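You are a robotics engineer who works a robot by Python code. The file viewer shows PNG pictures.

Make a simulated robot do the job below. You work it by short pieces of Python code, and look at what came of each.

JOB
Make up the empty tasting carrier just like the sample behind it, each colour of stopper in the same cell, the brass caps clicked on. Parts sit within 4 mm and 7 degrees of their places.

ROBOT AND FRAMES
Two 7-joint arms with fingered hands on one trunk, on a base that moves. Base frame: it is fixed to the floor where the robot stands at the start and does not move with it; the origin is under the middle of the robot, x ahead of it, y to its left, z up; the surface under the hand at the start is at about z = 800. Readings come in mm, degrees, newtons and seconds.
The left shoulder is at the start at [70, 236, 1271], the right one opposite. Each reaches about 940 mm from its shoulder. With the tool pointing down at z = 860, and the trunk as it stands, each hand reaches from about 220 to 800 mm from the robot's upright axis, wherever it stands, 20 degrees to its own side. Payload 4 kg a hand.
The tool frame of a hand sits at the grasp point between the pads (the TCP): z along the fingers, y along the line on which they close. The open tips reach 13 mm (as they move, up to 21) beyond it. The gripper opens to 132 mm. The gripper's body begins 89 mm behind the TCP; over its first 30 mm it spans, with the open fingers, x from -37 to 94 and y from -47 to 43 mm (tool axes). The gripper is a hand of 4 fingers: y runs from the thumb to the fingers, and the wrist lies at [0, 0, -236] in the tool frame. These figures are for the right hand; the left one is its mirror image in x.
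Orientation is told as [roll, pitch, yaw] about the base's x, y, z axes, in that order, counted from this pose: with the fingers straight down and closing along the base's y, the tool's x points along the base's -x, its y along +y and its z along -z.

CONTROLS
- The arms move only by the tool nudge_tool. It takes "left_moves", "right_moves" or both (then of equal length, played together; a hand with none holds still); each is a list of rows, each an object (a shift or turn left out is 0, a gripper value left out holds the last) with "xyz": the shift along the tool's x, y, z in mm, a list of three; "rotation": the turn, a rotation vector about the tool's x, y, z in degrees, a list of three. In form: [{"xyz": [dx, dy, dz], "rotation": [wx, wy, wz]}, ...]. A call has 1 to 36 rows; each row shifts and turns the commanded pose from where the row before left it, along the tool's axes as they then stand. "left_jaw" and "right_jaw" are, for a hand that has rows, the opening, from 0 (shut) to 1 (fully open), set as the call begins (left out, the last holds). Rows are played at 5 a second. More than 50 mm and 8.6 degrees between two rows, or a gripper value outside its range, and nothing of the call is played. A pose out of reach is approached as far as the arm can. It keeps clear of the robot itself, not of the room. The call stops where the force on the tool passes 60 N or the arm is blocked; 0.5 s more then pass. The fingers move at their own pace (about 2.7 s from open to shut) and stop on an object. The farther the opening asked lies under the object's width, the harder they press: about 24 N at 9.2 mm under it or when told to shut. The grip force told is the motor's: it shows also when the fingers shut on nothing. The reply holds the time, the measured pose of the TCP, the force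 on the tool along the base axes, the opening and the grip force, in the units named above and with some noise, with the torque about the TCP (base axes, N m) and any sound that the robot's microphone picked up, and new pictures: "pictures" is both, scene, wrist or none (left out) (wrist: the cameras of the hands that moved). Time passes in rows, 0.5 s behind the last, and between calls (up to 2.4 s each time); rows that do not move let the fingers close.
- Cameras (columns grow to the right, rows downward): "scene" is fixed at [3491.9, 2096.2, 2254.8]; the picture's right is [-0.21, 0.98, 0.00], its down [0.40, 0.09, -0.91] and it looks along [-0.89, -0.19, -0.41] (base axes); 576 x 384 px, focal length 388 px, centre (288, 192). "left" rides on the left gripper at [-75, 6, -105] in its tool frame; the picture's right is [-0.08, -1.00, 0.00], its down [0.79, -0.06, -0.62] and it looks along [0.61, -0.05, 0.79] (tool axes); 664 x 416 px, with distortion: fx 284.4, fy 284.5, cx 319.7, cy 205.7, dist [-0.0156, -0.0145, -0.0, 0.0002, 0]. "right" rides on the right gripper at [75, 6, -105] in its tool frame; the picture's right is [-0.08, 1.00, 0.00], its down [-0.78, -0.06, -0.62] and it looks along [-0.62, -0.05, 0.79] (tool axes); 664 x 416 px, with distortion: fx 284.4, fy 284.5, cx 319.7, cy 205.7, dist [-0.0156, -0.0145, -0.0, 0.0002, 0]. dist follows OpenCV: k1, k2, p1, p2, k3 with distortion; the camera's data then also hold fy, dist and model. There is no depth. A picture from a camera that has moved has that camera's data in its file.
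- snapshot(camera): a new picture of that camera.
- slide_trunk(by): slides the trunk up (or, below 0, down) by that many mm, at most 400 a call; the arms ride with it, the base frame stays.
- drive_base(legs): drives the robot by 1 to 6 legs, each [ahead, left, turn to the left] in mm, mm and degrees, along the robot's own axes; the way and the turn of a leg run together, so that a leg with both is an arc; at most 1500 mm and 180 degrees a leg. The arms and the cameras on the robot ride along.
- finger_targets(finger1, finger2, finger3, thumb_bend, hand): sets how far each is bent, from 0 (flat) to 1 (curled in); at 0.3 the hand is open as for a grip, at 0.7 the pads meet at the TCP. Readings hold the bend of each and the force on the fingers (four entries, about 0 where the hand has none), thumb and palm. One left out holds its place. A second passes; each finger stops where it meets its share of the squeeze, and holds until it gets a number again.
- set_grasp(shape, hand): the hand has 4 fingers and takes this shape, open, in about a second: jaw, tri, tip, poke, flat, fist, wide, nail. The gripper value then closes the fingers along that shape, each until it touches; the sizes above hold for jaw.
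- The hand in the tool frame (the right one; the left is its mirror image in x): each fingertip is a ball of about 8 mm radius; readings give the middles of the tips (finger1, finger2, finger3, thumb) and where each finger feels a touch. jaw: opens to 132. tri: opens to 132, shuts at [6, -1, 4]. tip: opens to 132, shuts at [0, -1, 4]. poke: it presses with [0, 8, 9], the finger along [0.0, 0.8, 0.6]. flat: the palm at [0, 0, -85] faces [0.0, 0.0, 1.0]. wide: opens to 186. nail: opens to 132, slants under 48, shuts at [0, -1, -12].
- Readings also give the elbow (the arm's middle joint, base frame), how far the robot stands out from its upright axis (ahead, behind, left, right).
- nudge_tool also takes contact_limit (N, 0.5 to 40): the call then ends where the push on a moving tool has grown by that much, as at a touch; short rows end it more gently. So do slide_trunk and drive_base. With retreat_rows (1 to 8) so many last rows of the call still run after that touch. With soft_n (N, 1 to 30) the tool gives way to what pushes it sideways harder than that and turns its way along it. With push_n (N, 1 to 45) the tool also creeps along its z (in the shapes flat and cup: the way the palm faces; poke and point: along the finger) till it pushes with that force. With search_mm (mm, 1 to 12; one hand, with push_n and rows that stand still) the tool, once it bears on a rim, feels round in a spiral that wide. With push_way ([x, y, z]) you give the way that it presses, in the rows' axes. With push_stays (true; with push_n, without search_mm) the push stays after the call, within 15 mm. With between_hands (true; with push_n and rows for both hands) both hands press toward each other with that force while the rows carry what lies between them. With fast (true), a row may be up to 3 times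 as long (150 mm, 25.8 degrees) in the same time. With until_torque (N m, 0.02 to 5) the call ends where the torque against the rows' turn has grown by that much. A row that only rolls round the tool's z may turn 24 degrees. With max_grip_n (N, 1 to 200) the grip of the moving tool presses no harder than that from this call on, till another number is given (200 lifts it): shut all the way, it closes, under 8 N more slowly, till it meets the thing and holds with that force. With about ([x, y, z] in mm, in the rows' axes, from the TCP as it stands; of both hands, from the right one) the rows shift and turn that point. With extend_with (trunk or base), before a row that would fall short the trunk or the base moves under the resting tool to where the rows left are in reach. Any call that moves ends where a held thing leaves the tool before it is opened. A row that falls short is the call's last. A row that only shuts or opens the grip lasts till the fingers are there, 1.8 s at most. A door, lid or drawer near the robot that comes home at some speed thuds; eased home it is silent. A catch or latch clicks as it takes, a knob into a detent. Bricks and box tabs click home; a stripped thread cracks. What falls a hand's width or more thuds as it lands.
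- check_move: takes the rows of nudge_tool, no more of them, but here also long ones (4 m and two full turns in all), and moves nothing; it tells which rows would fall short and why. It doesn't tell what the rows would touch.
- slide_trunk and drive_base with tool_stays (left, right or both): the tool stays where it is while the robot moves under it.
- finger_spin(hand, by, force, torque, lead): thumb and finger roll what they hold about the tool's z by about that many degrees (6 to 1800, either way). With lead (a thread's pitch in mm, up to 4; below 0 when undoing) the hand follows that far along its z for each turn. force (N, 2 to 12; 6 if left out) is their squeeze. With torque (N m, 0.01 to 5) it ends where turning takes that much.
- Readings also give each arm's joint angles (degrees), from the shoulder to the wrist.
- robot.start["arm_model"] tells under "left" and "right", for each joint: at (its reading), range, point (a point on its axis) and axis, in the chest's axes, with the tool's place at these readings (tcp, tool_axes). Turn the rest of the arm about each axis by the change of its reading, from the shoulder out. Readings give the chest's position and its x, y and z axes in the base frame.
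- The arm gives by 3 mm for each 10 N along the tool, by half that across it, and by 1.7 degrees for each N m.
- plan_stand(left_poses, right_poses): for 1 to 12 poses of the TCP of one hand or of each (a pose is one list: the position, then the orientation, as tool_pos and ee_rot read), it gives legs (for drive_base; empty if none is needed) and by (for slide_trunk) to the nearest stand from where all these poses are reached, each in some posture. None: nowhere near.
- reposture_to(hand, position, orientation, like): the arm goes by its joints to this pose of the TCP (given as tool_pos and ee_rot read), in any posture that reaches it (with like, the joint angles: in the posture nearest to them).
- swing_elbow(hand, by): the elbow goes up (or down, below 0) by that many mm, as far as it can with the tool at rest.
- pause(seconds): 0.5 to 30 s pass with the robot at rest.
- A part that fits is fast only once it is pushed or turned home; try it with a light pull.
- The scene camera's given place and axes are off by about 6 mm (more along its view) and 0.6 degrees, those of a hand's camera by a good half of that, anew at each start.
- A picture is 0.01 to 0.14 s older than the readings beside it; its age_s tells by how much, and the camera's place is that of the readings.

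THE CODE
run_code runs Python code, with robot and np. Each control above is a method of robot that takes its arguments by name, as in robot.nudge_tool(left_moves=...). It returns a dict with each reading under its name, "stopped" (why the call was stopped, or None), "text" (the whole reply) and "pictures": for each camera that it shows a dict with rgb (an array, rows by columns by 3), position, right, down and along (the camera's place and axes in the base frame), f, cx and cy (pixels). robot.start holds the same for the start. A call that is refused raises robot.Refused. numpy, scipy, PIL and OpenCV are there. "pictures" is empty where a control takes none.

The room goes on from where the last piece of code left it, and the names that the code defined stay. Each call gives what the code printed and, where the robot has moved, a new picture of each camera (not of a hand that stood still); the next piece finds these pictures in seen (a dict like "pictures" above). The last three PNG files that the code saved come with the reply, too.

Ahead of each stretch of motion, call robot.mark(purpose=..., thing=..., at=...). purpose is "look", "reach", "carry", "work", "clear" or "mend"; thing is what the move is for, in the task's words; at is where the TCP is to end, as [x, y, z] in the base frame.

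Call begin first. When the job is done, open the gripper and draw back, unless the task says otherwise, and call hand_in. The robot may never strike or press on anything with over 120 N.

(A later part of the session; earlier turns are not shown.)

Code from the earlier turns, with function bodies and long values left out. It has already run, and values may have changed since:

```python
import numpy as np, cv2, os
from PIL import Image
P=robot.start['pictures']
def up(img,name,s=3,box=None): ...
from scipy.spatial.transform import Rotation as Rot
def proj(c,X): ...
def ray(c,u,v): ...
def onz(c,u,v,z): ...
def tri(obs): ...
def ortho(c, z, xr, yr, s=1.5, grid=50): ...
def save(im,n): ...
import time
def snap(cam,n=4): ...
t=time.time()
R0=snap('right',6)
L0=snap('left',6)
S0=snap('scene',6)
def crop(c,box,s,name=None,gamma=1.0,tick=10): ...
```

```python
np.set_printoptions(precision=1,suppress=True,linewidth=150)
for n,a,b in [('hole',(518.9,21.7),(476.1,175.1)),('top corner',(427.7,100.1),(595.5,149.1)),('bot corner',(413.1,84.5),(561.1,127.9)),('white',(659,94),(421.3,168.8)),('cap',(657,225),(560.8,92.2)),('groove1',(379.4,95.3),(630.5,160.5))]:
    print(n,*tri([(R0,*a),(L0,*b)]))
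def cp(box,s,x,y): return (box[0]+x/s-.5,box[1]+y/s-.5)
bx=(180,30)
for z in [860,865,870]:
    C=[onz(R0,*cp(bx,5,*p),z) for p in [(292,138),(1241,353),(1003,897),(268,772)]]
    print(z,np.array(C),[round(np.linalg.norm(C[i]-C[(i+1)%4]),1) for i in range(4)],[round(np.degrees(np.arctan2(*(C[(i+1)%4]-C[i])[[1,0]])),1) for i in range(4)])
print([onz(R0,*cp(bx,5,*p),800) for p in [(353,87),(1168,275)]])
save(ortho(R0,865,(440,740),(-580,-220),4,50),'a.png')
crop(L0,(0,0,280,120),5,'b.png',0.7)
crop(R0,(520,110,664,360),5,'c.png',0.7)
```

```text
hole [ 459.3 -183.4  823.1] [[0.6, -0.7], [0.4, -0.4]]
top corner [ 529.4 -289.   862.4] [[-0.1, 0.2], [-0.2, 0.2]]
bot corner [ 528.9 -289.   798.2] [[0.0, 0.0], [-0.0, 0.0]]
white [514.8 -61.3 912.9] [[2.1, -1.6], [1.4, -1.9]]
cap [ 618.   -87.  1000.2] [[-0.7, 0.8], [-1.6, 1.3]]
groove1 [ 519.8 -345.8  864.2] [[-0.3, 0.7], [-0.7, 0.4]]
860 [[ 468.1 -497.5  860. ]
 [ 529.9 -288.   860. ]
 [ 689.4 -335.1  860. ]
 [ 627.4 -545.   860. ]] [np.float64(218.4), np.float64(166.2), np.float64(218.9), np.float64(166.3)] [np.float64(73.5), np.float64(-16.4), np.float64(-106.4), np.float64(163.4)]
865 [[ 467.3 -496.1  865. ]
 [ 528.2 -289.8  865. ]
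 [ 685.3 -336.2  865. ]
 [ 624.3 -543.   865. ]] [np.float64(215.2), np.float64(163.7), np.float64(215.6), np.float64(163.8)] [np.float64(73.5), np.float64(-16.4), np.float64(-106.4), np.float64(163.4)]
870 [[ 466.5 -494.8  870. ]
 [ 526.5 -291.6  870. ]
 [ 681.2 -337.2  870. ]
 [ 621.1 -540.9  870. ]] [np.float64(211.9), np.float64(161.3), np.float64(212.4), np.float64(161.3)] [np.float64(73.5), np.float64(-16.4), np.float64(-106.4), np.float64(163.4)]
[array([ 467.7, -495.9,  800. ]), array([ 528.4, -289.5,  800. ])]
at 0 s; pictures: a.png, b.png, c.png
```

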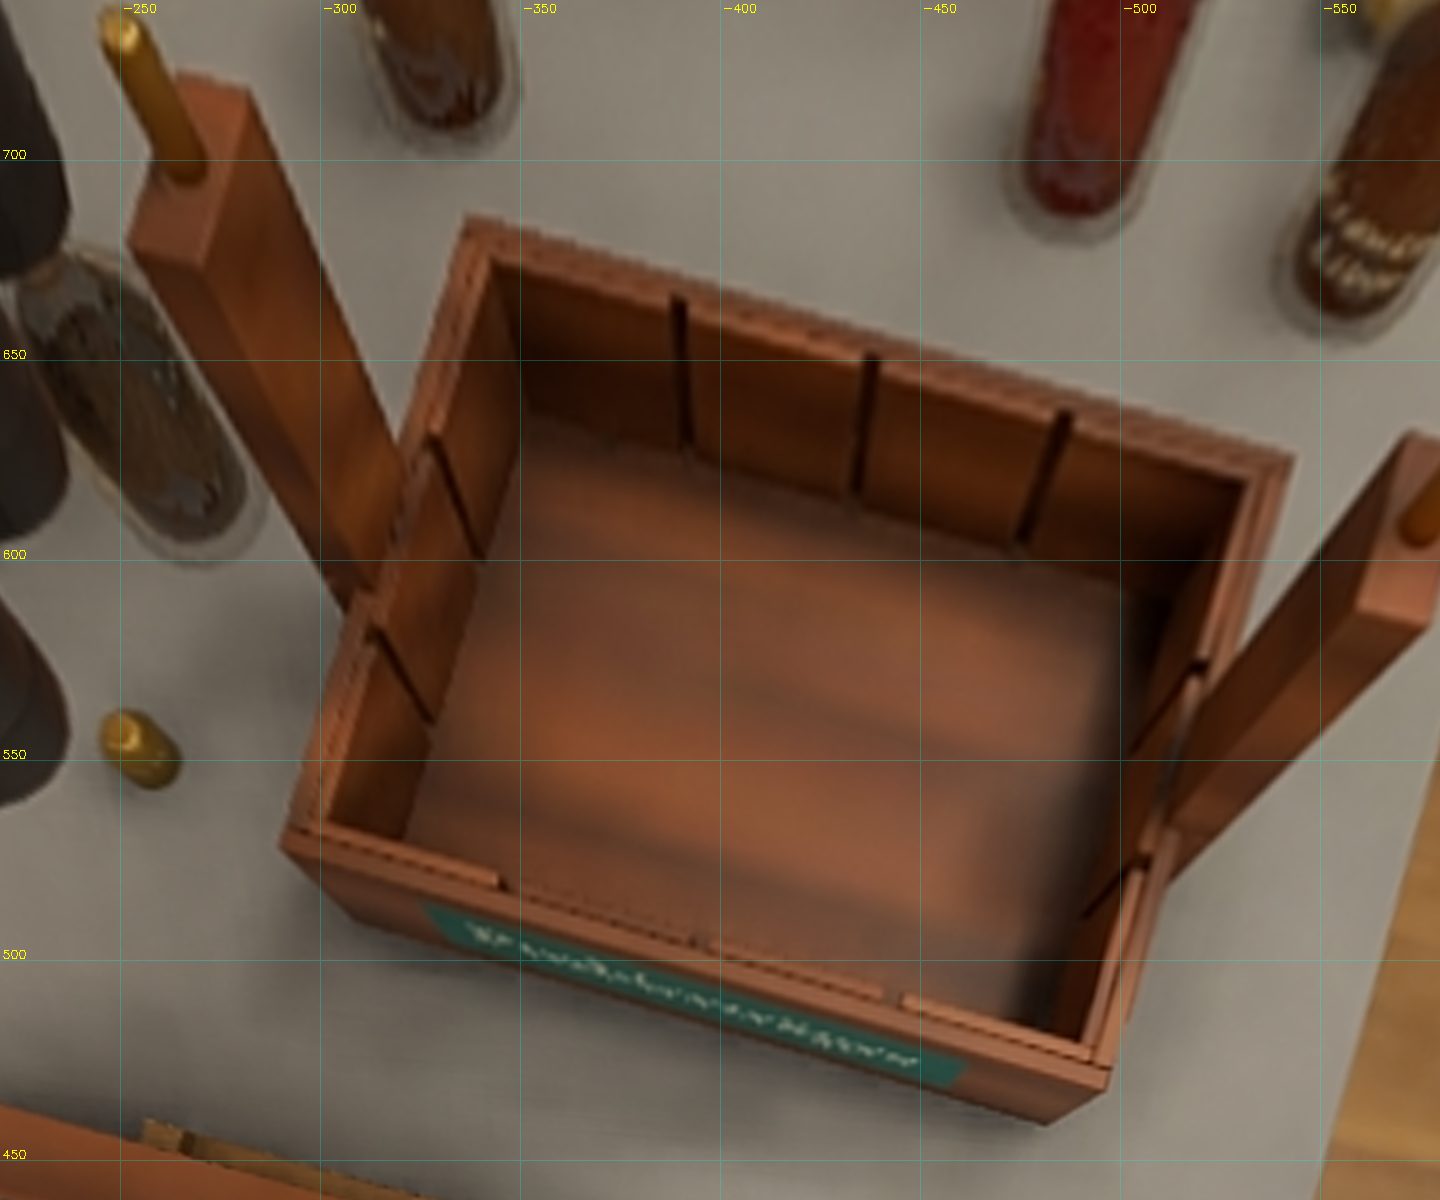

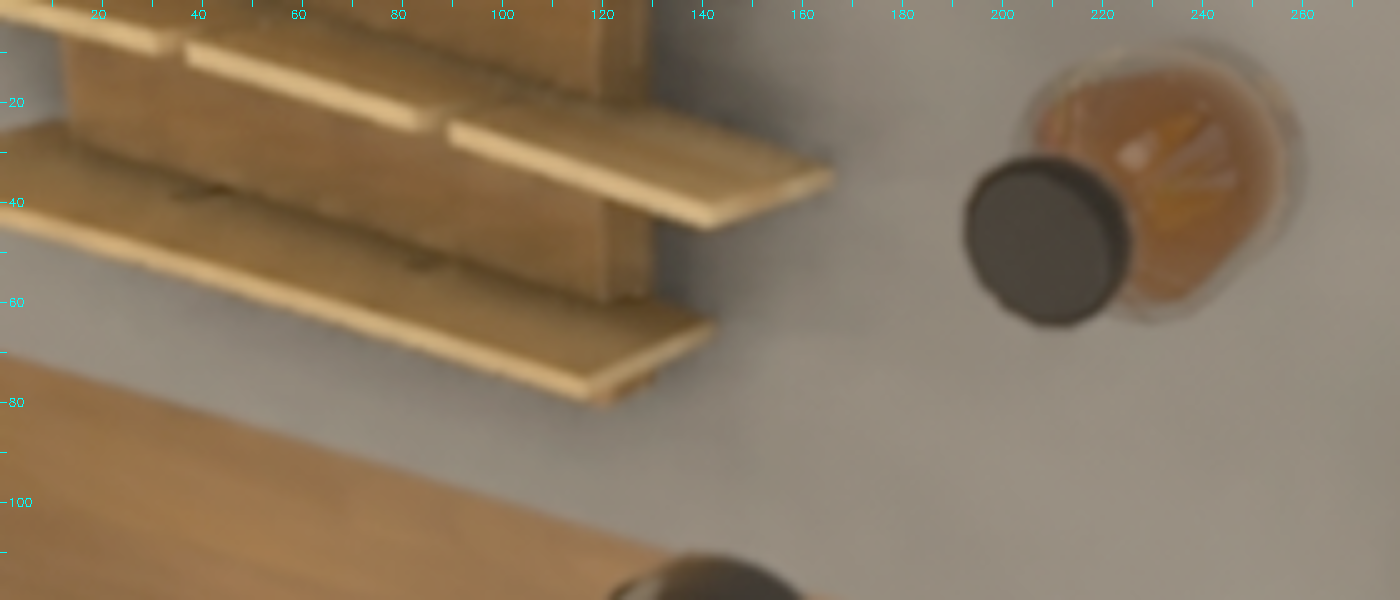

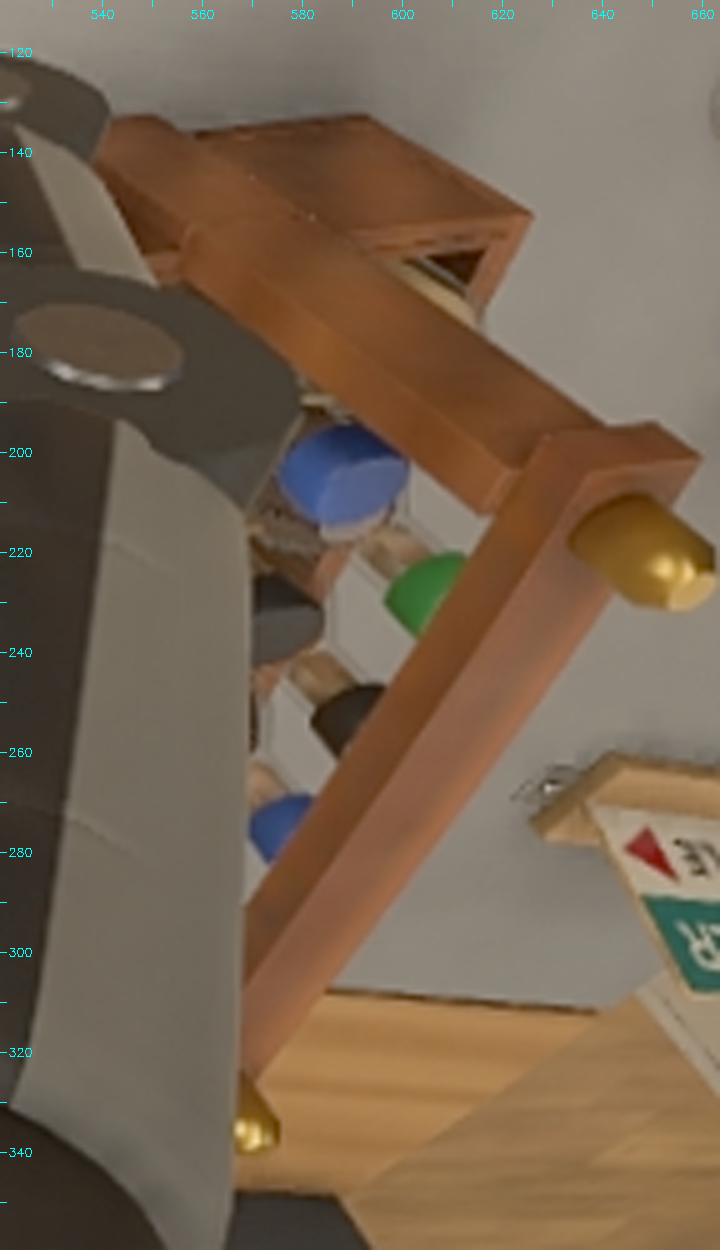

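```python
for z in [855,860,865]:
    print(z,onz(L0,117.3,77.3,z),onz(L0,141.3,43.3,z),onz(L0,87,24.5,z),onz(L0,35,8.8,z),onz(L0,0,41.5,z))
for z in [800,804,808]: print(z,onz(L0,142,64.5,z),onz(L0,165.5,34.5,z))
# scene: rack ends
for p in [(171,183.7),(146,186),(157,191),(145.5,194),(157,197),(134,197),(147.5,200.7),(102,199.5)]:
    print(p,onz(S0,*p,860),onz(S0,*p,800))
print(proj(S0,[528.9,-289,863]),proj(S0,[686,-336,863]),proj(S0,[686,-336,800]),proj(S0,[514.8,-61.3,913]),proj(S0,[618,-87,1000]))
AM=robot.start['arm_model']
def fk(hand,q):
    m=AM[hand]; R=np.eye(3); t=np.zeros(3); pts=[]
    for i in range(7):
        p=np.array(m['point'][i]); a=np.array(m['axis'][i]); a=a/np.linalg.norm(a)
        pts.append(R@p+t)
        Ri=Rot.from_rotvec(a*np.radians(q[i]-m['at'][i])).as_matrix()
        t=R@(p-Ri@p)+t; R=R@Ri
    return R@np.array(m['tcp'])+t, R@np.array(m['tool_axes']).T, np.array(pts)
for q4 in [2,20,40,80]:
    q=list(AM['left']['at']);q[3]=q4
    p,R,pts=fk('left',q); print(q4,np.linalg.norm(pts[5]-pts[1]))
TH=-16.4
def eul(yaw): return [0,0,yaw]
print(robot.plan_stand(left_poses=[[600,330,860,0,0,74],[730,300,860,0,0,74],[600,330,1000,0,0,74],[602,-423,860,0,0,74],[555,-409,860,0,0,74],[564,-464,870,0,0,-16],[564,-464,1060,0,0,-16]]))
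```

```text
855 [564.5 262.4 855. ] [598.5 227.5 855. ] [612.9 276.8 855. ] [626.4 325.7 855. ] [597.4 379.7 855. ]
860 [566.  259.1 860. ] [599.4 224.8 860. ] [613.6 273.3 860. ] [626.8 321.4 860. ] [598.4 374.6 860. ]
865 [567.4 255.8 865. ] [600.3 222.  865. ] [614.3 269.7 865. ] [627.3 317.1 865. ] [599.3 369.4 865. ]
800 [565.3 263.2 800. ] [599.2 227.1 800. ]
804 [566.3 261.  804. ] [599.8 225.3 804. ]
808 [567.3 258.7 808. ] [600.4 223.4 808. ]
(171, 183.7) [531.3 380.4 860. ] [403.9 306.6 800. ]
(146, 186) [626.1 185.4 860. ] [502.8 103.2 800. ]
(157, 191) [705.6 337.6 860. ] [585.7 262.  800. ]
(145.5, 194) [783.3 272.8 860. ] [666.8 194.3 800. ]
(157, 197) [818.3 400.1 860. ] [703.2 327.1 800. ]
(134, 197) [858.4 210.1 860. ] [745.1 128.9 800. ]
(147.5, 200.7) [900.4 359.7 860. ] [788.9 285.  800. ]
(102, 199.5) [957.8 -23.4 860. ] [ 848.8 -114.5  800. ]
[105.7 177.5] [ 90.3 183.5] [ 91.8 189.9] [127.4 173.9] [116.6 168.9]
2 647.5507835872678
20 647.7694615892736
40 629.7125477230156
80 538.76258186012
{'stopped': None, 'text': 'legs: [[150.0, -150.0, 0.0], [0.0, 0.0, -30.0]]\nby: 0.0', 'legs': [[150.0, -150.0, 0.0], [0.0, 0.0, -30.0]], 'by': 0.0, 'pictures': {}}
at 0 s; pictures: scene
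```

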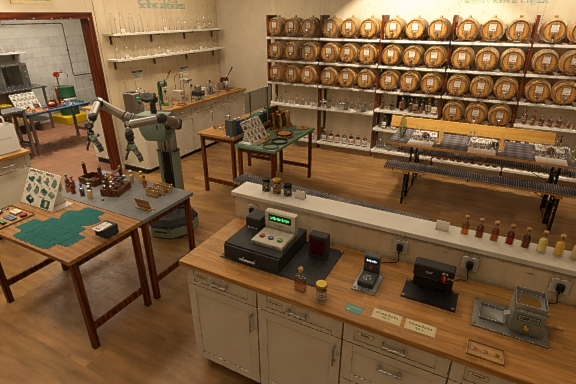

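```python
th=np.radians(-16.0)
U=np.array([np.cos(th),np.sin(th),0]);V=np.array([-np.sin(th),np.cos(th),0]);Z=np.array([0,0,1.])
def uv(p): return np.array([np.dot(p[:2],U[:2]),np.dot(p[:2],V[:2])])
def xy(u,v,z=0): return u*U+v*V+z*Z
B0={}
for n,p in dict(g1=(539,652),y1=(549,738),r1=(682,679),k1=(728,755),r2=(831,768),g2=(987,690),b1=(993,782)).items():
    B0[n]=onz(R0,p[0]/2.5-.5,p[1]/2.5-.5,913)
B0['w2']=onz(L0,421.8,169.3,913);B0['y2']=onz(L0,317.7,163,913);B0['k2']=onz(L0,208,48,913)
B0['w1']=onz(R0,431,272,800);B0['b2']=onz(R0,438,168,800)
for k,v in B0.items(): print(k,v,uv(v))
print('carrier',uv(np.array([576.6,-416.2])),'rack',uv(np.array([586,335])),uv(np.array([745,292])))
print('table corner',uv(onz(L0,601,256,800)),uv(onz(L0,0,70,800)),uv(onz(R0,180,0,800)),uv(onz(R0,202,263,800)))
for z in [150,200,250,300]:
    print(z,[onz(L0,*p,z) for p in [(257,153),(259,198),(384,189),(379,210),(293,208),(350,209)]])
crop(L0,(230,130,420,416),4,'a.png',0.7)
crop(S0,(110,85,220,260),6,'b.png',0.7)
```

```text
g1 [ 725.5 -586.   913. ] [ 859.  -363.4]
y1 [ 810.7 -605.8  913. ] [ 946.3 -358.9]
r1 [ 756.6 -505.4  913. ] [ 866.6 -277.3]
k1 [ 839.2 -488.5  913. ] [ 941.3 -238.2]
r2 [ 860.5 -418.7  913. ] [ 942.6 -165.3]
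g2 [ 782.3 -316.8  913. ] [839.3 -88.9]
b1 [ 887.9 -303.5  913. ] [937.2 -47. ]
w2 [512.1 -61.2 913. ] [509.1  82.3]
y2 [510.9  47.1 913. ] [478.1 186.1]
k2 [608.8 142.5 913. ] [546.  304.8]
w1 [ 924.  -202.4  800. ] [944.   60.1]
b2 [ 661.1 -233.9  800. ] [699.9 -42.6]
carrier [ 669.  -241.1] rack [471.  483.5] [635.7 486. ]
table corner [ 420.6 -432.9] [406.5 588.6] [ 552.5 -430.1] [1012.7 -425.6]
150 [array([105.6, 264.3, 150. ]), array([-118. ,  268.1,  150. ]), array([ -26.3, -276.8,  150. ]), array([-143.9, -279.3,  150. ]), array([-163.2,  115.8,  150. ]), array([-148.5, -145.2,  150. ])]
200 [array([132.6, 254.1, 200. ]), array([-80.1, 257.7, 200. ]), array([   7.1, -260.5,  200. ]), array([-104.7, -262.8,  200. ]), array([-123. ,  112.8,  200. ]), array([-109.1, -135.4,  200. ])]
250 [array([159.6, 243.8, 250. ]), array([-42.1, 247.3, 250. ]), array([  40.6, -244.1,  250. ]), array([ -65.4, -246.3,  250. ]), array([-82.8, 109.9, 250. ]), array([ -69.6, -125.5,  250. ])]
300 [array([186.6, 233.6, 300. ]), array([ -4.1, 236.9, 300. ]), array([  74.1, -227.8,  300. ]), array([ -26.2, -229.9,  300. ]), array([-42.6, 107. , 300. ]), array([ -30.1, -115.6,  300. ])]
at 0 s; pictures: a.png, b.png
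```

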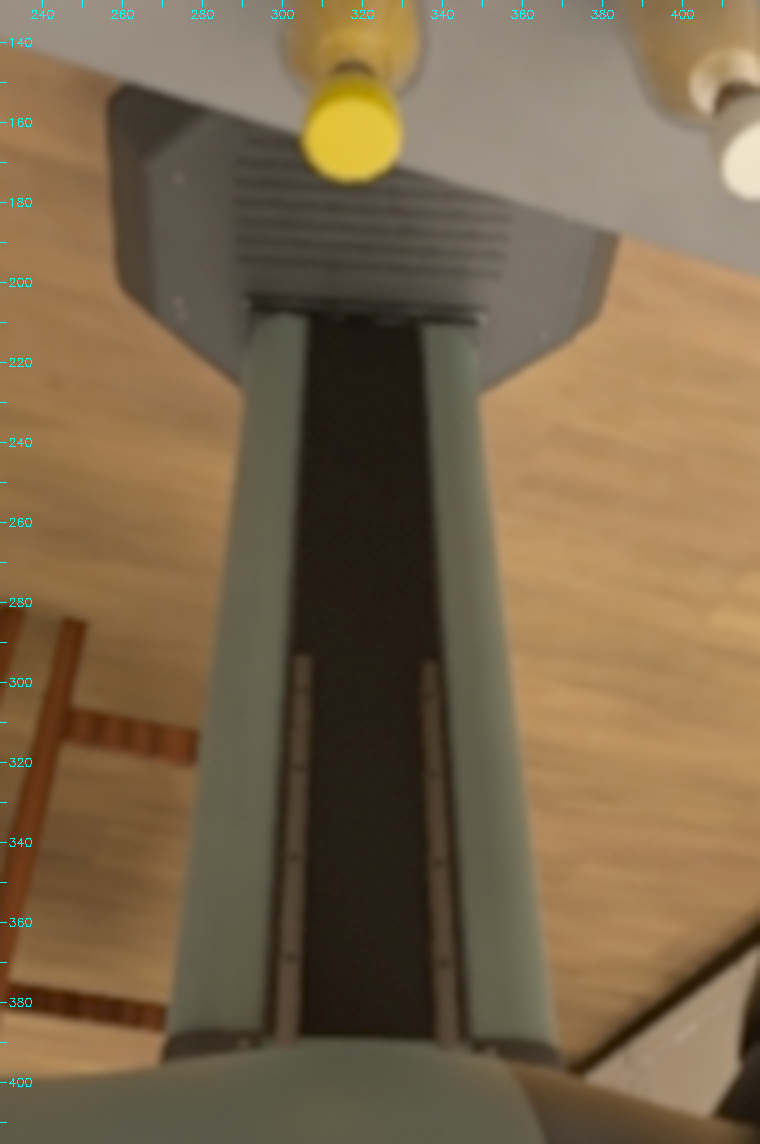

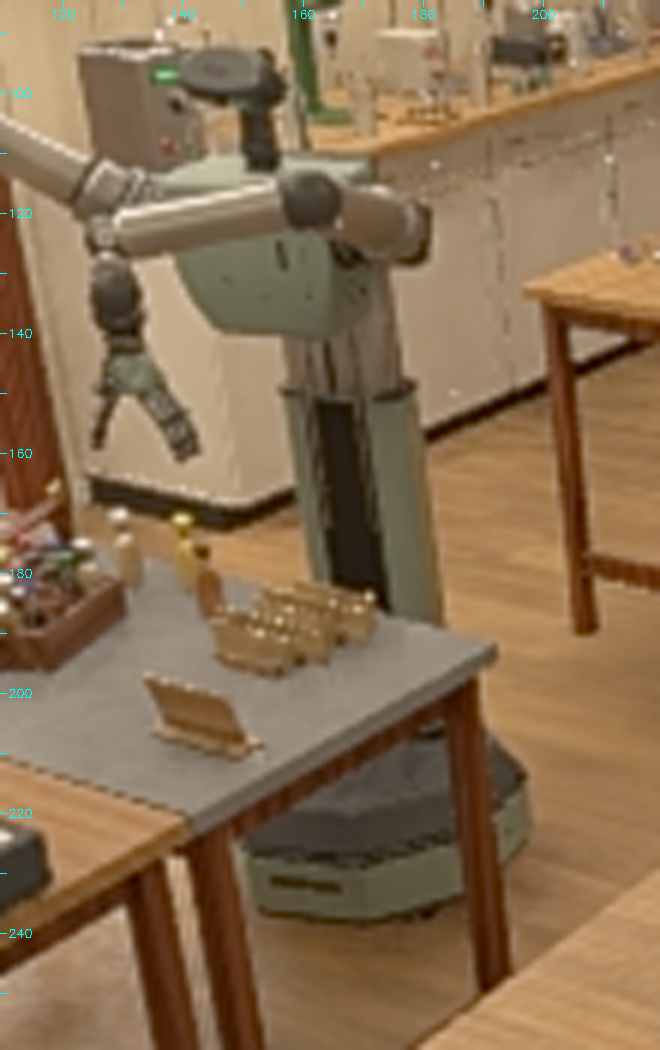

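```python
from scipy.spatial.transform import Slerp
from scipy.interpolate import CubicSpline, PchipInterpolator
RD=np.diag([-1.,1,-1])
def Rof(e): return Rot.from_euler('xyz',e,degrees=True).as_matrix()@RD
def eof(R): return Rot.from_matrix(R@RD.T).as_euler('xyz',degrees=True)
def Ry(yaw): return Rof([0,0,yaw])
ST=dict(robot.start)
def pose(h,st=None):
    st=st or ST
    return np.array(st[h+'_tool_pos'],float),Rof(st[h+'_ee_rot'])
def torows(p0,R0,poses):
    rows=[];p,R=p0,R0
    for q,Q in poses:
        rows.append({'xyz':[float(x) for x in R.T@(q-p)],'rotation':[float(x) for x in Rot.from_matrix(R.T@Q).as_rotvec(degrees=True)]})
        p,R=q,Q
    return rows
def virt(base,p,yaw,dz=0):
    # pose in world -> same pose relative to the robot as it stands now
    bx,by,bh=base; cx,cy,ch=ST['robot x, y, heading']
    d=Rot.from_euler('z',ch-bh,degrees=True).apply(np.array(p)-[bx,by,0])+[cx,cy,-dz]
    return d,Ry(yaw+ch-bh)
seqL=[(xy(600,480,1020),74),(xy(512,485,858),74),(xy(512,485,960),74),(xy(560,100,1070),74),(xy(694,-241,1060),74),(xy(694,-241,858),74),(xy(694,-241,1060),74),(xy(636,486,1000),74),(xy(636,486,858),74),(xy(636,486,1060),74),(xy(669,-291,1060),-16),(xy(669,-291,865),-16),(xy(669,-291,1060),-16),(xy(471,484,1000),74),(xy(471,484,858),74)]
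for bu,bv,bh in [(230,-60,-16),(270,-60,-16),(200,-60,-16),(230,-100,-16)]:
    b=xy(bu,bv); base=(b[0],b[1],bh)
    ps=[virt(base,p,y) for p,y in seqL]
    r=robot.check_move(left_moves=torows(*pose('left'),ps))
    print((bu,bv,bh),r['text'])
print(r.keys())
```

```text
Traceback (most recent call last):
  File "code7", line 27, in <module>
    r=robot.check_move(left_moves=torows(*pose('left'),ps))
Refused: row 12 goes too far
at 0 s; pictures: scene
```

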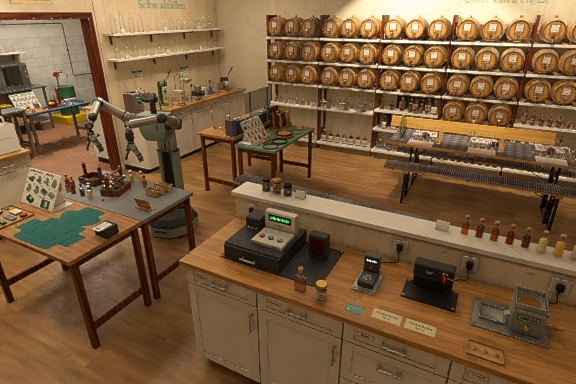

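```python
sA=[(xy(600,480,1020),74),(xy(512,485,858),74),(xy(512,485,960),74),(xy(560,100,1070),74),(xy(694,-241,1060),74),(xy(694,-241,858),74)]
sB=[(xy(636,486,1000),74),(xy(636,486,858),74),(xy(636,486,1060),74),(xy(669,-291,1060),-16),(xy(669,-291,865),-16),(xy(669,-291,1060),-16),(xy(471,484,1000),74),(xy(471,484,858),74)]
for bu,bv,bh in [(230,-60,-16),(280,-60,-16),(200,-60,-16),(230,-100,-16)]:
    b=xy(bu,bv); base=(b[0],b[1],bh)
    for s in (sA,sB):
        ps=[virt(base,p,y) for p,y in s]
        r=robot.check_move(left_moves=torows(*pose('left'),ps))
        print((bu,bv,bh),r['text'])
print(r.keys())
```

```text
(230, -60, -16) left hand would fall short: row 1, 2, 3, 4, 5 (row 1: joint 3, 5 at its end (1 is at the shoulder); short by 113.0 mm and 19.0 degrees; another posture of the arm reaches the last pose; with extend_with the robot looks for a place from which the rows are in reach)
left fingertips at the last pose, as now bent (base frame): [[389.0, -157.0, 855.0], [389.0, -180.0, 855.0], [389.0, -203.0, 855.0], [539.0, -179.0, 856.0]]
(230, -60, -16) left hand would fall short: row 1, 3, 4, 5, 6, 7, 8 (row 1: joint 3, 5 at its end (1 is at the shoulder); short by 65.0 mm and 11.0 degrees; another posture of the arm reaches the last pose; with extend_with the robot looks for a place from which the rows are in reach)
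left fingertips at the last pose, as now bent (base frame): [[165.0, 568.0, 853.0], [165.0, 545.0, 853.0], [165.0, 522.0, 853.0], [315.0, 545.0, 854.0]]
(280, -60, -16) left hand would fall short: row 1, 2, 3, 4, 5 (row 1: joint 3, 5 at its end (1 is at the shoulder); short by 154.0 mm and 25.0 degrees; another posture of the arm reaches the last pose; with extend_with the robot looks for a place from which the rows are in reach)
left fingertips at the last pose, as now bent (base frame): [[339.0, -157.0, 854.0], [339.0, -180.0, 854.0], [339.0, -203.0, 854.0], [489.0, -179.0, 856.0]]
(280, -60, -16) left hand would fall short: row 1, 2, 4, 5, 6, 7, 8 (row 1: joint 3, 5 at its end (1 is at the shoulder); short by 122.0 mm and 20.0 degrees; another posture of the arm reaches the last pose; with extend_with the robot looks for a place from which the rows are in reach)
left fingertips at the last pose, as now bent (base frame): [[115.0, 568.0, 853.0], [115.0, 545.0, 853.0], [115.0, 522.0, 853.0], [265.0, 545.0, 854.0]]
(200, -60, -16) left hand would fall short: row 1, 2, 3, 4, 5 (row 1: joint 3, 5 at its end (1 is at the shoulder); short by 83.0 mm and 14.0 degrees; another posture of the arm reaches the last pose; with extend_with the robot looks for a place from which the rows are in reach)
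left fingertips at the last pose, as now bent (base frame): [[419.0, -157.0, 855.0], [419.0, -180.0, 855.0], [419.0, -203.0, 855.0], [569.0, -179.0, 856.0]]
(200, -60, -16) left hand would fall short: row 1, 3, 4, 5, 6, 7, 8 (row 1: joint 3, 5 at its end (1 is at the shoulder); short by 11.0 mm and 2.0 degrees; another posture of the arm reaches the last pose; with extend_with the robot looks for a place from which the rows are in reach)
left fingertips at the last pose, as now bent (base frame): [[195.0, 568.0, 853.0], [195.0, 545.0, 853.0], [195.0, 522.0, 853.0], [345.0, 545.0, 854.0]]
(230, -100, -16) left hand would fall short: row 1, 2, 3, 4, 5 (row 1: joint 3, 5 at its end (1 is at the shoulder); short by 144.0 mm and 23.0 degrees; another posture of the arm reaches the last pose; with extend_with the robot looks for a place from which the rows are in reach)
left fingertips at the last pose, as now bent (base frame): [[389.0, -117.0, 854.0], [389.0, -140.0, 854.0], [389.0, -163.0, 854.0], [539.0, -139.0, 856.0]]
(230, -100, -16) left hand would fall short: row 1, 2, 3, 4, 7, 8 (row 1: joint 3, 5 at its end (1 is at the shoulder); short by 92.0 mm and 15.0 degrees; another posture of the arm reaches the last pose; with extend_with the robot looks for a place from which the rows are in reach)
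left fingertips at the last pose, as now bent (base frame): [[165.0, 608.0, 853.0], [165.0, 585.0, 853.0], [165.0, 562.0, 853.0], [315.0, 585.0, 854.0]]
dict_keys(['stopped', 'text', 'left hand would fall short', 'left fingertips at the last pose, as now bent (base frame)', 'pictures'])
at 0 s; pictures: scene
```

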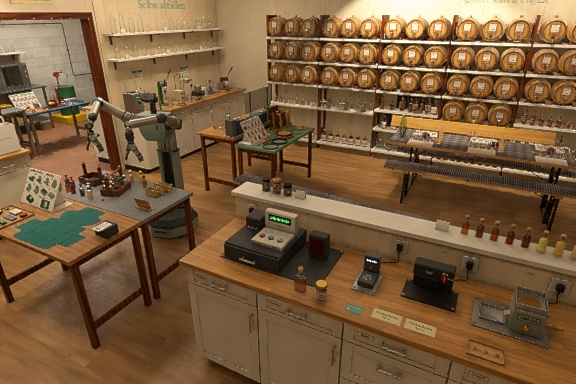

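```python
from scipy.optimize import least_squares
_AM={h:(np.array(AM[h]['point'],float),np.array(AM[h]['axis'],float)/np.linalg.norm(AM[h]['axis'],axis=1)[:,None],np.array(AM[h]['at'],float),np.array(AM[h]['tcp'],float),np.array(AM[h]['tool_axes'],float).T,np.array(AM[h]['range'],float)) for h in AM}
def rod(a,t):
    K=np.array([[0,-a[2],a[1]],[a[2],0,-a[0]],[-a[1],a[0],0]]); return np.eye(3)+np.sin(t)*K+(1-np.cos(t))*K@K
def fkj(h,q):
    Pp,A,at,tcp,TA,rg=_AM[h]; R=np.eye(3);t=np.zeros(3);pts=[];ax=[]
    for i in range(7):
        pts.append(R@Pp[i]+t);ax.append(R@A[i])
        Ri=rod(A[i],np.radians(q[i]-at[i])); t=R@(Pp[i]-Ri@Pp[i])+t;R=R@Ri
    p=R@tcp+t; pts=np.array(pts);ax=np.array(ax)
    J=np.vstack([np.cross(ax,p-pts).T,ax.T*300])
    return p,R@TA,pts,J
def ik(h,p,R,q0,it=60,cen=0.0):
    rg=_AM[h][5]; q=np.array(q0,float)
    for k in range(it):
        pp,RR,pts,J=fkj(h,q)
        e=np.r_[p-pp,300*cv2.Rodrigues(R@RR.T)[0].ravel()]
        n=np.linalg.norm(e)
        if n<0.3: break
        if n>80: e*=80/n
        free=np.ones(7,bool)
        for _ in range(3):
            Jf=J*free
            dq=np.degrees(Jf.T@np.linalg.solve(Jf@Jf.T+100*np.eye(6),e))
            bad=((q+dq<rg[:,0])|(q+dq>rg[:,1]))&free&((q<=rg[:,0]+1e-6)|(q>=rg[:,1]-1e-6))
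            if not bad.any(): break
            free&=~bad
        q=np.clip(q+dq,rg[:,0],rg[:,1])
    return q,n,pts
rng=np.random.default_rng(0)
def sols(h,p,R,n=40):
    rg=_AM[h][5]; out=[]
    for i in range(n):
        q,e,pts=ik(h,p,R,rng.uniform(rg[:,0],rg[:,1]))
        if e<1: out.append(np.r_[q,pts[3],np.min(np.minimum(q-rg[:,0],rg[:,1]-q))])
    out=np.array(out)
    return out[np.argsort(out[:,0])] if len(out) else out
np.set_printoptions(precision=0)
for nm,(u,v,z) in dict(rack=(512,485,858),rackup=(512,485,1000),mid=(560,100,1070),carup=(694,-241,1060),car=(694,-241,858)).items():
    s=sols('left',np.array([u-230-8,v+60,z-1270.]),Ry(90),60)
    print(nm); print(s[::max(1,len(s)//8)])
np.set_printoptions(precision=1)
```

```text
rack
[[ -66.   72.   54.  114.  -81.  -12.  -82.   -1.  576.  -50.    0.]
 [ -66.   72.   54.  114.  -81.  -12.  -82.   -1.  576.  -51.    0.]
 [ -45.  144.  -43.  119.   10.    6.  -52.  272.  459.  173.    3.]
 [ -39.  139.  -41.  119.    1.    6.  -55.  239.  483.  177.    8.]
 [  75.  103.  -97.  115.  -68.   -6.  -79.   16.  582.    9.   16.]
 [  81.    5.  102.  114.   83.  -13.  -29.  403.  298.  -61.    1.]
 [  85.    6.  105.  114.   78.  -10.  -30.  406.  304.  -36.    6.]
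 [  93.  105. -112.  115.  -74.   -8.  -81.    7.  581.  -15.   10.]
 [ 113.  108. -126.  114.  -81.  -12.  -82.   -1.  576.  -49.    3.]
 [ 155.   53.  141.  119.  -18.    6.  -63.  167.  528.  165.    6.]]
rackup
[[ -7. 146. -47. 126. -19.  22. -61. 118. 449. 272.   1.]
 [ 21. 125. -44. 125. -57.  17. -70.  21. 533. 179.  19.]
 [ 45. 114. -52. 123. -77.  12. -74.  -5. 565.  97.   7.]
 [ 56. 111. -58. 122. -84.   9. -75.  -8. 572.  67.   0.]
 [101.   4.  89. 122.  84.   9. -37. 403. 293.  68.   0.]
 [101.   4.  89. 122.  84.   9. -37. 403. 293.  68.   0.]
 [101.   4.  89. 122.  84.   9. -37. 403. 293.  68.   0.]
 [101.   4.  89. 122.  84.  10. -37. 403. 293.  69.   0.]
 [109.   4.  95. 123.  74.  13. -38. 391. 294. 111.  10.]
 [148.  16. 121. 126.  20.  22. -50. 249. 361. 270.  18.]]
mid
[]
carup
[[ 111.  -20.  -98.   66.  -84.   25.   -4.  362.   91.  111.    0.]
 [ 111.  -20.  -98.   66.  -84.   25.   -4.  362.   91.  111.    0.]
 [ 111.  -20.  -98.   66.  -84.   25.   -4.  362.   91.  111.    0.]
 [ 122.  -21. -112.   73.  -66.   38.    6.  338.   88.  159.    2.]
 [ 132.  -23. -124.   78.  -44.   47.   19.  307.   78.  194.    0.]
 [ 132.  -23. -124.   78.  -44.   47.   20.  307.   78.  195.    0.]]
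car
[[  28.  -23.  -48.   74.   19. -110. -146.  229.   80. -265.    0.]
 [  28.  -23.  -48.   74.   19. -110. -147.  229.   80. -265.    0.]
 [  28.  -23.  -48.   74.   19. -110. -147.  229.   80. -264.    0.]
 [  28.  -23.  -48.   74.   19. -110. -147.  229.   80. -264.    0.]
 [  28.  -23.  -48.   74.   20. -110. -147.  229.   80. -264.    0.]
 [  80.  -21.  -96.   56.  -82.   -6.  -13.  374.   85.  -58.    2.]
 [  87.  -22. -108.   60.  -74.    6.   -7.  376.   81.  -25.    1.]
 [  92.  -23. -115.   63.  -67.   13.   -2.  374.   75.   -2.    0.]
 [  92.  -23. -115.   63.  -67.   13.   -2.  374.   75.   -2.    0.]
 [  92.  -23. -115.   63.  -67.   13.   -2.  374.   75.   -1.    0.]]
at 0 s; pictures: none, as the robot has not moved
```

```python
# brute-force map: sample q1..q4, solve q5,q6 for tool down
def batch(h,N=3000000,seed=1):
    Pp,A,at,tcp,TA,rg=_AM[h]; g=np.random.default_rng(seed)
    q=g.uniform(rg[:4,0],rg[:4,1],(N,4))
    R=np.broadcast_to(np.eye(3),(N,3,3));t=np.zeros((N,3))
    for i in range(4):
        if i==3: el=R@Pp[3]+t
        Ri=Rot.from_rotvec(np.radians(q[:,i:i+1]-at[i])*A[i]).as_matrix()
        t=np.einsum('nij,nj->ni',R,Pp[i]-Ri@Pp[i])+t;R=R@Ri
    w=R@Pp[5]+t
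    d=-R[:,2,:] # down in local
    a5,a6=A[4],A[5]; z0=TA[:,2]
    e1=a6-a5*(a6@a5);e1/=np.linalg.norm(e1);e2=np.cross(a5,e1)
    # want R5 R6 z0 = d ; rotated a6 must be perpendicular to d
    c=d@e1;s=d@e2
    ph=np.arctan2(-c,s)
    q5=np.degrees(ph)+at[4]; q5=(q5+90)%180-90; ph=np.radians(q5-at[4])
    dl=Rot.from_rotvec(-ph[:,None]*a5).apply(d)
    q6=np.degrees(np.arctan2(np.cross(z0,dl)@a6,dl@z0))+at[5]; q6=(q6+180)%360-180
    Q=np.c_[q,q5,q6]
    m=np.min(np.minimum(Q-rg[:6,0],rg[:6,1]-Q),1)
    ok=(m>0)&(w[:,0]>0)
    return Q[ok],w[ok],el[ok],m[ok]
QL,WL,EL,ML=batch('left')
print(len(QL))
def famap(Q,W,E,M,dz,cond):
    s=(abs(W[:,2]-dz)<20)&cond&(E[:,2]>W[:,2]-150)
    G=np.zeros((35,60))
    i=(W[s,0]//22).astype(int);j=((W[s,1]+400)//22).astype(int);k=(i<35)&(j>=0)&(j<60)
    np.maximum.at(G,(i[k],j[k]),M[s][k])
    im=cv2.applyColorMap((np.clip(G/30,0,1)*255).astype(np.uint8),cv2.COLORMAP_JET)[::-1,::-1,::-1].copy()
    im[(G==0)[::-1,::-1]]=0
    im=cv2.resize(im,None,fx=8,fy=8,interpolation=cv2.INTER_NEAREST)
    for x in range(0,770,200): cv2.line(im,(0,int(280-x*8/22)),(480,int(280-x*8/22)),(128,128,128))
    for y in range(-400,900,200):
        q=int(480-(y+400)*8/22);cv2.line(im,(q,0),(q,280),(128,128,128));cv2.putText(im,str(y),(q,275),0,.35,(255,255,255))
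    cv2.putText(im,'dz %d'%dz,(5,15),0,.5,(255,255,255))
    return im
famA=(QL[:,2]<-30)&(QL[:,0]>50); famB=(QL[:,0]<50)&(QL[:,1]>70); famC=(QL[:,2]>30)&(QL[:,0]>50)
save(np.vstack([np.hstack([famap(QL,WL,EL,ML,dz,f) for f in (famA,famB,famC)]) for dz in (50,-60,-170,-280,-360)]),'a.png')
```

```text
830475
at 0 s; pictures: a.png
```

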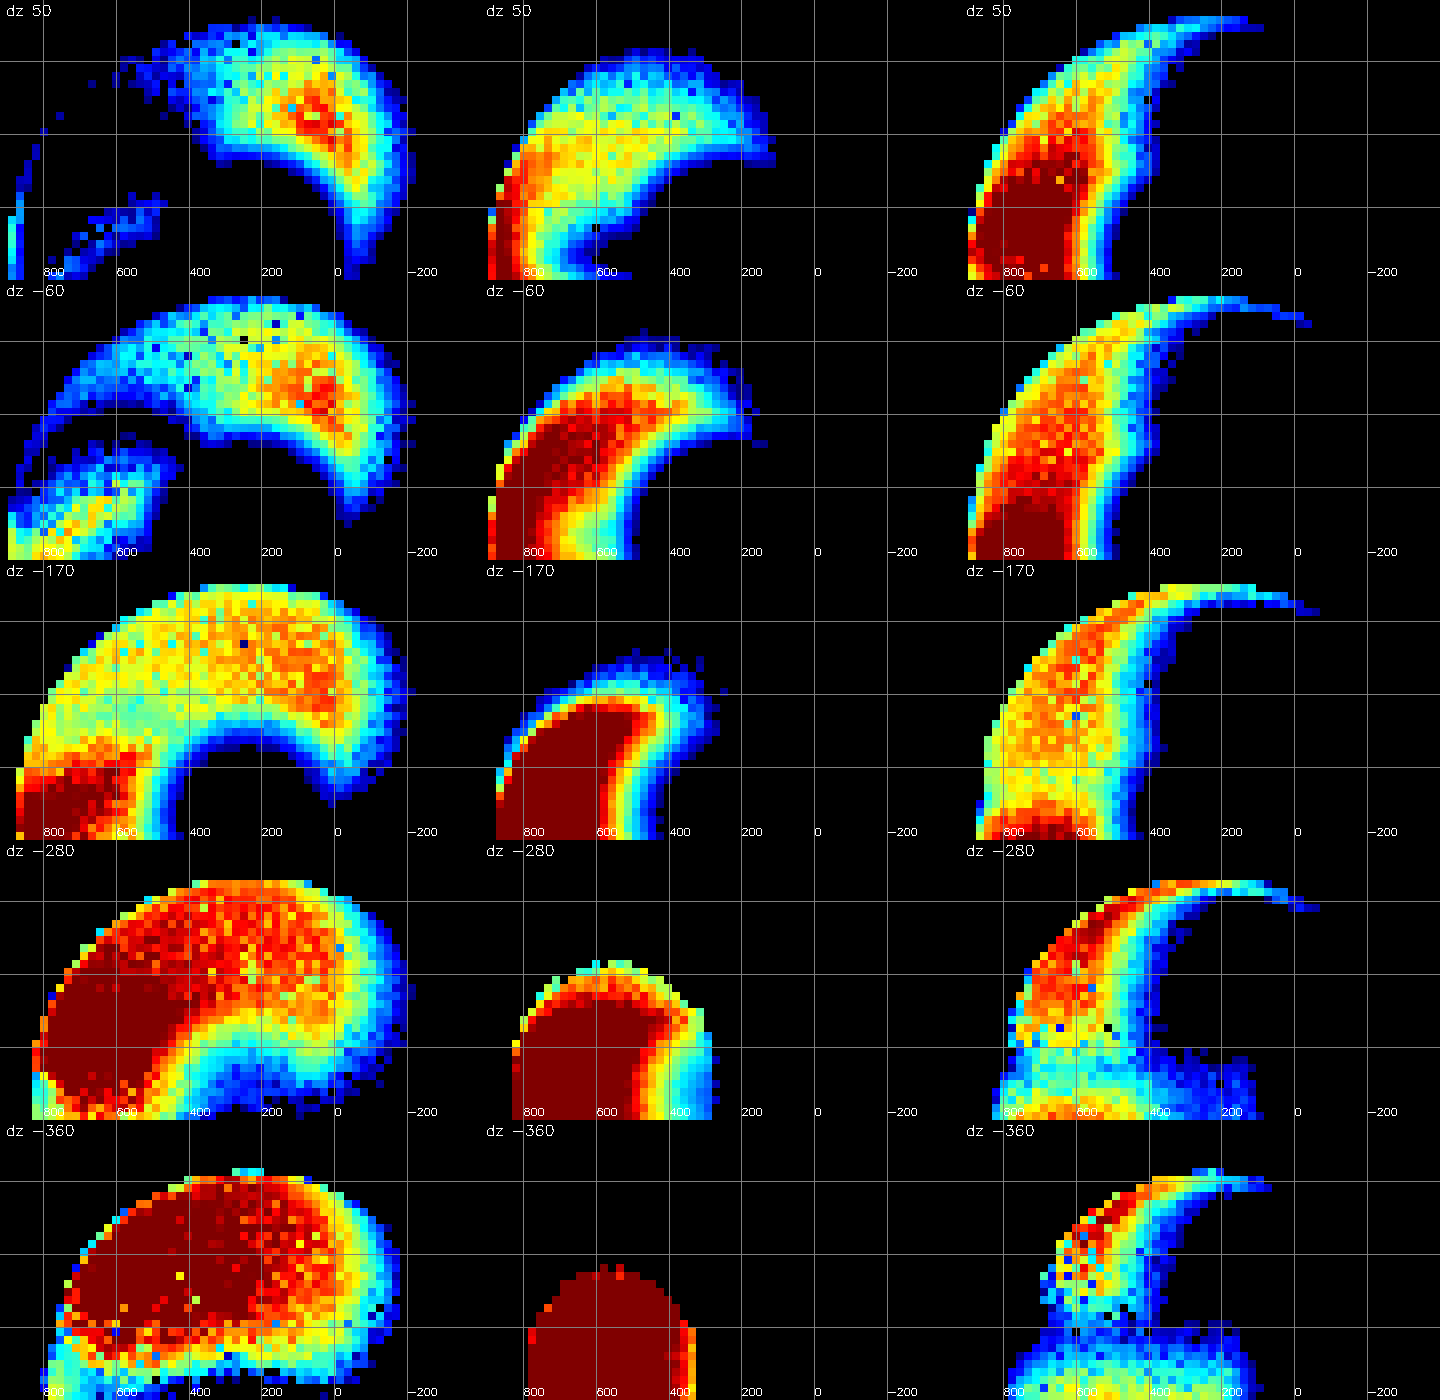

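```python
s0=[(xy(660,330,1060),90),(xy(560,470,980),74)]
sA=s0+[(xy(512,485,856),74),(xy(512,485,930),74),(xy(620,280,1050),74),(xy(660,100,1065),74),(xy(694,-200,1060),74),(xy(694,-241,856),74)]
sB=s0+[(xy(636,486,856),74),(xy(636,486,950),74),(xy(660,200,1065),50),(xy(669,-291,1050),-16),(xy(669,-291,860),-16)]
sC=s0+[(xy(471,484,856),74),(xy(471,484,930),74),(xy(620,280,1050),50),(xy(669,-191,1050),-16),(xy(669,-191,860),-16)]
for bu,bv,bh,dz in [(205,-125,-26,160),(205,-125,-26,130),(240,-120,-16,160),(190,-130,-30,160)]:
    b=xy(bu,bv); base=(b[0],b[1],bh)
    for s in (sA,sB,sC):
        ps=[virt(base,p,y,dz) for p,y in s]
        r=robot.check_move(left_moves=torows(*pose('left'),ps))
        print((bu,bv,bh,dz),r['text'].split('\n')[0])
```

```text
(205, -125, -26, 160) every row is in reach
(205, -125, -26, 160) every row is in reach
(205, -125, -26, 160) every row is in reach
(205, -125, -26, 130) left hand would fall short: row 1, 2, 3, 4, 5 (row 1: joint 3, 5 at its end (1 is at the shoulder); short by 36.0 mm and 8.0 degrees; another posture of the arm reaches the last pose; with extend_with the robot looks for a place from which the rows are in reach)
(205, -125, -26, 130) left hand would fall short: row 1, 2, 3 (row 1: joint 3, 5 at its end (1 is at the shoulder); short by 36.0 mm and 8.0 degrees; another posture of the arm reaches the last pose; with extend_with the robot looks for a place from which the rows are in reach)
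(205, -125, -26, 130) left hand would fall short: row 1, 2, 3, 4, 5 (row 1: joint 3, 5 at its end (1 is at the shoulder); short by 36.0 mm and 8.0 degrees; another posture of the arm reaches the last pose; with extend_with the robot looks for a place from which the rows are in reach)
(240, -120, -16, 160) every row is in reach
(240, -120, -16, 160) left hand would fall short: row 7 (row 7: the arm would meet the robot's body; short by 19.0 mm and 0.0 degrees; the last pose is in reach with the trunk moved by -50.0 mm; with extend_with the robot looks for a place from which the rows are in reach)
(240, -120, -16, 160) every row is in reach
(190, -130, -30, 160) every row is in reach
(190, -130, -30, 160) every row is in reach
(190, -130, -30, 160) every row is in reach
at 0 s; pictures: scene
```

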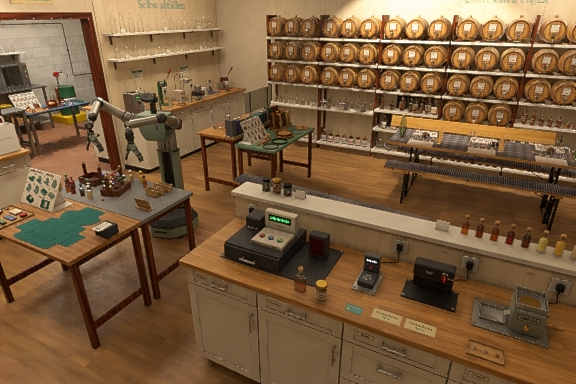

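```python
LOG=[]
def upd(r):
    for k,v in r.items():
        if k not in('pictures',): ST[k]=v
    LOG.append({k:v for k,v in r.items() if k!='pictures'})
    return r
def leg_to(bx,by,bh):
    cx,cy,ch=ST['robot x, y, heading']; t=np.radians(bh-ch)
    d=Rot.from_euler('z',-(np.radians(ch)+t/2)).apply([bx-cx,by-cy,0])/np.sinc(t/2/np.pi)
    return [float(d[0]),float(d[1]),float(bh-ch)]
b=xy(205,-125); lg=leg_to(b[0],b[1],-27); print(lg)
robot.mark(purpose='reach',thing='long divider',at=[626,325,856])
r=upd(robot.drive_base(legs=[lg])); print(r['text'])
L1=snap('left',3);R1=snap('right',3)
crop(L1,(0,0,664,416),2.4,'a.png',0.8,20)
crop(R1,(0,0,664,416),2.4,'b.png',0.8,20)
```

```text
[202.52422638166215, -135.7915448359211, -27.0]
t: 2.3
left_tool_pos: [705.9, -398.1, 1062.8]
left_ee_rot: [0.2, 0.2, -26.9]
left_contact_force: [0.6, -0.1, -0.6]
left_torque: [0.01, -0.03, -0.04]
left_grip_width: 131.4
left_grasp_force: 0.0
left_shape: jaw
left_bend: [0.3, 0.3, 0.3, 0.3]
left_finger forces: [0.0, 0.1, 0.0, 0.1, 0.0, 0.0]
left_fingertips: [[-23.8, 73.6, 5.6], [-0.1, 74.2, 5.1], [23.3, 74.7, 5.2], [0.1, -75.5, 3.7]]
left_joint angles: [114.5, 10.8, -110.2, 79.6, -79.5, 26.3, -113.0]
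left_elbow: [635.7, -109.7, 1404.9]
right_tool_pos: [413.7, -768.7, 1091.8]
right_ee_rot: [0.3, 0.3, -26.9]
right_contact_force: [-0.1, -0.6, -0.3]
right_torque: [0.01, 0.03, 0.02]
right_grip_width: 131.7
right_grasp_force: 0.1
right_shape: jaw
right_bend: [0.3, 0.3, 0.3, 0.3]
right_finger forces: [0.0, 0.0, 0.0, 0.0, 0.0, 0.0]
right_fingertips: [[22.9, 74.5, 5.0], [-0.1, 74.7, 4.9], [-22.7, 74.5, 4.5], [-0.1, -74.8, 3.7]]
right_joint angles: [-26.9, 132.9, 21.4, 106.0, -66.1, 32.2, 41.3]
right_elbow: [130.4, -701.6, 1475.9]
trunk travel left (down, up): [-750.0, 190.0]
robot x, y, heading: [164.5, -177.0, -27.1]
stands out: [683.0, 288.0, 346.0, 570.0]
chest position: [168.6, -183.2, 1269.9]
chest axes: [[0.8918, -0.4525, -0.0048], [0.4525, 0.8918, 0.0024], [0.0032, -0.0043, 1.0]]
at 2 s; pictures: scene, right, left, a.png, b.png
```

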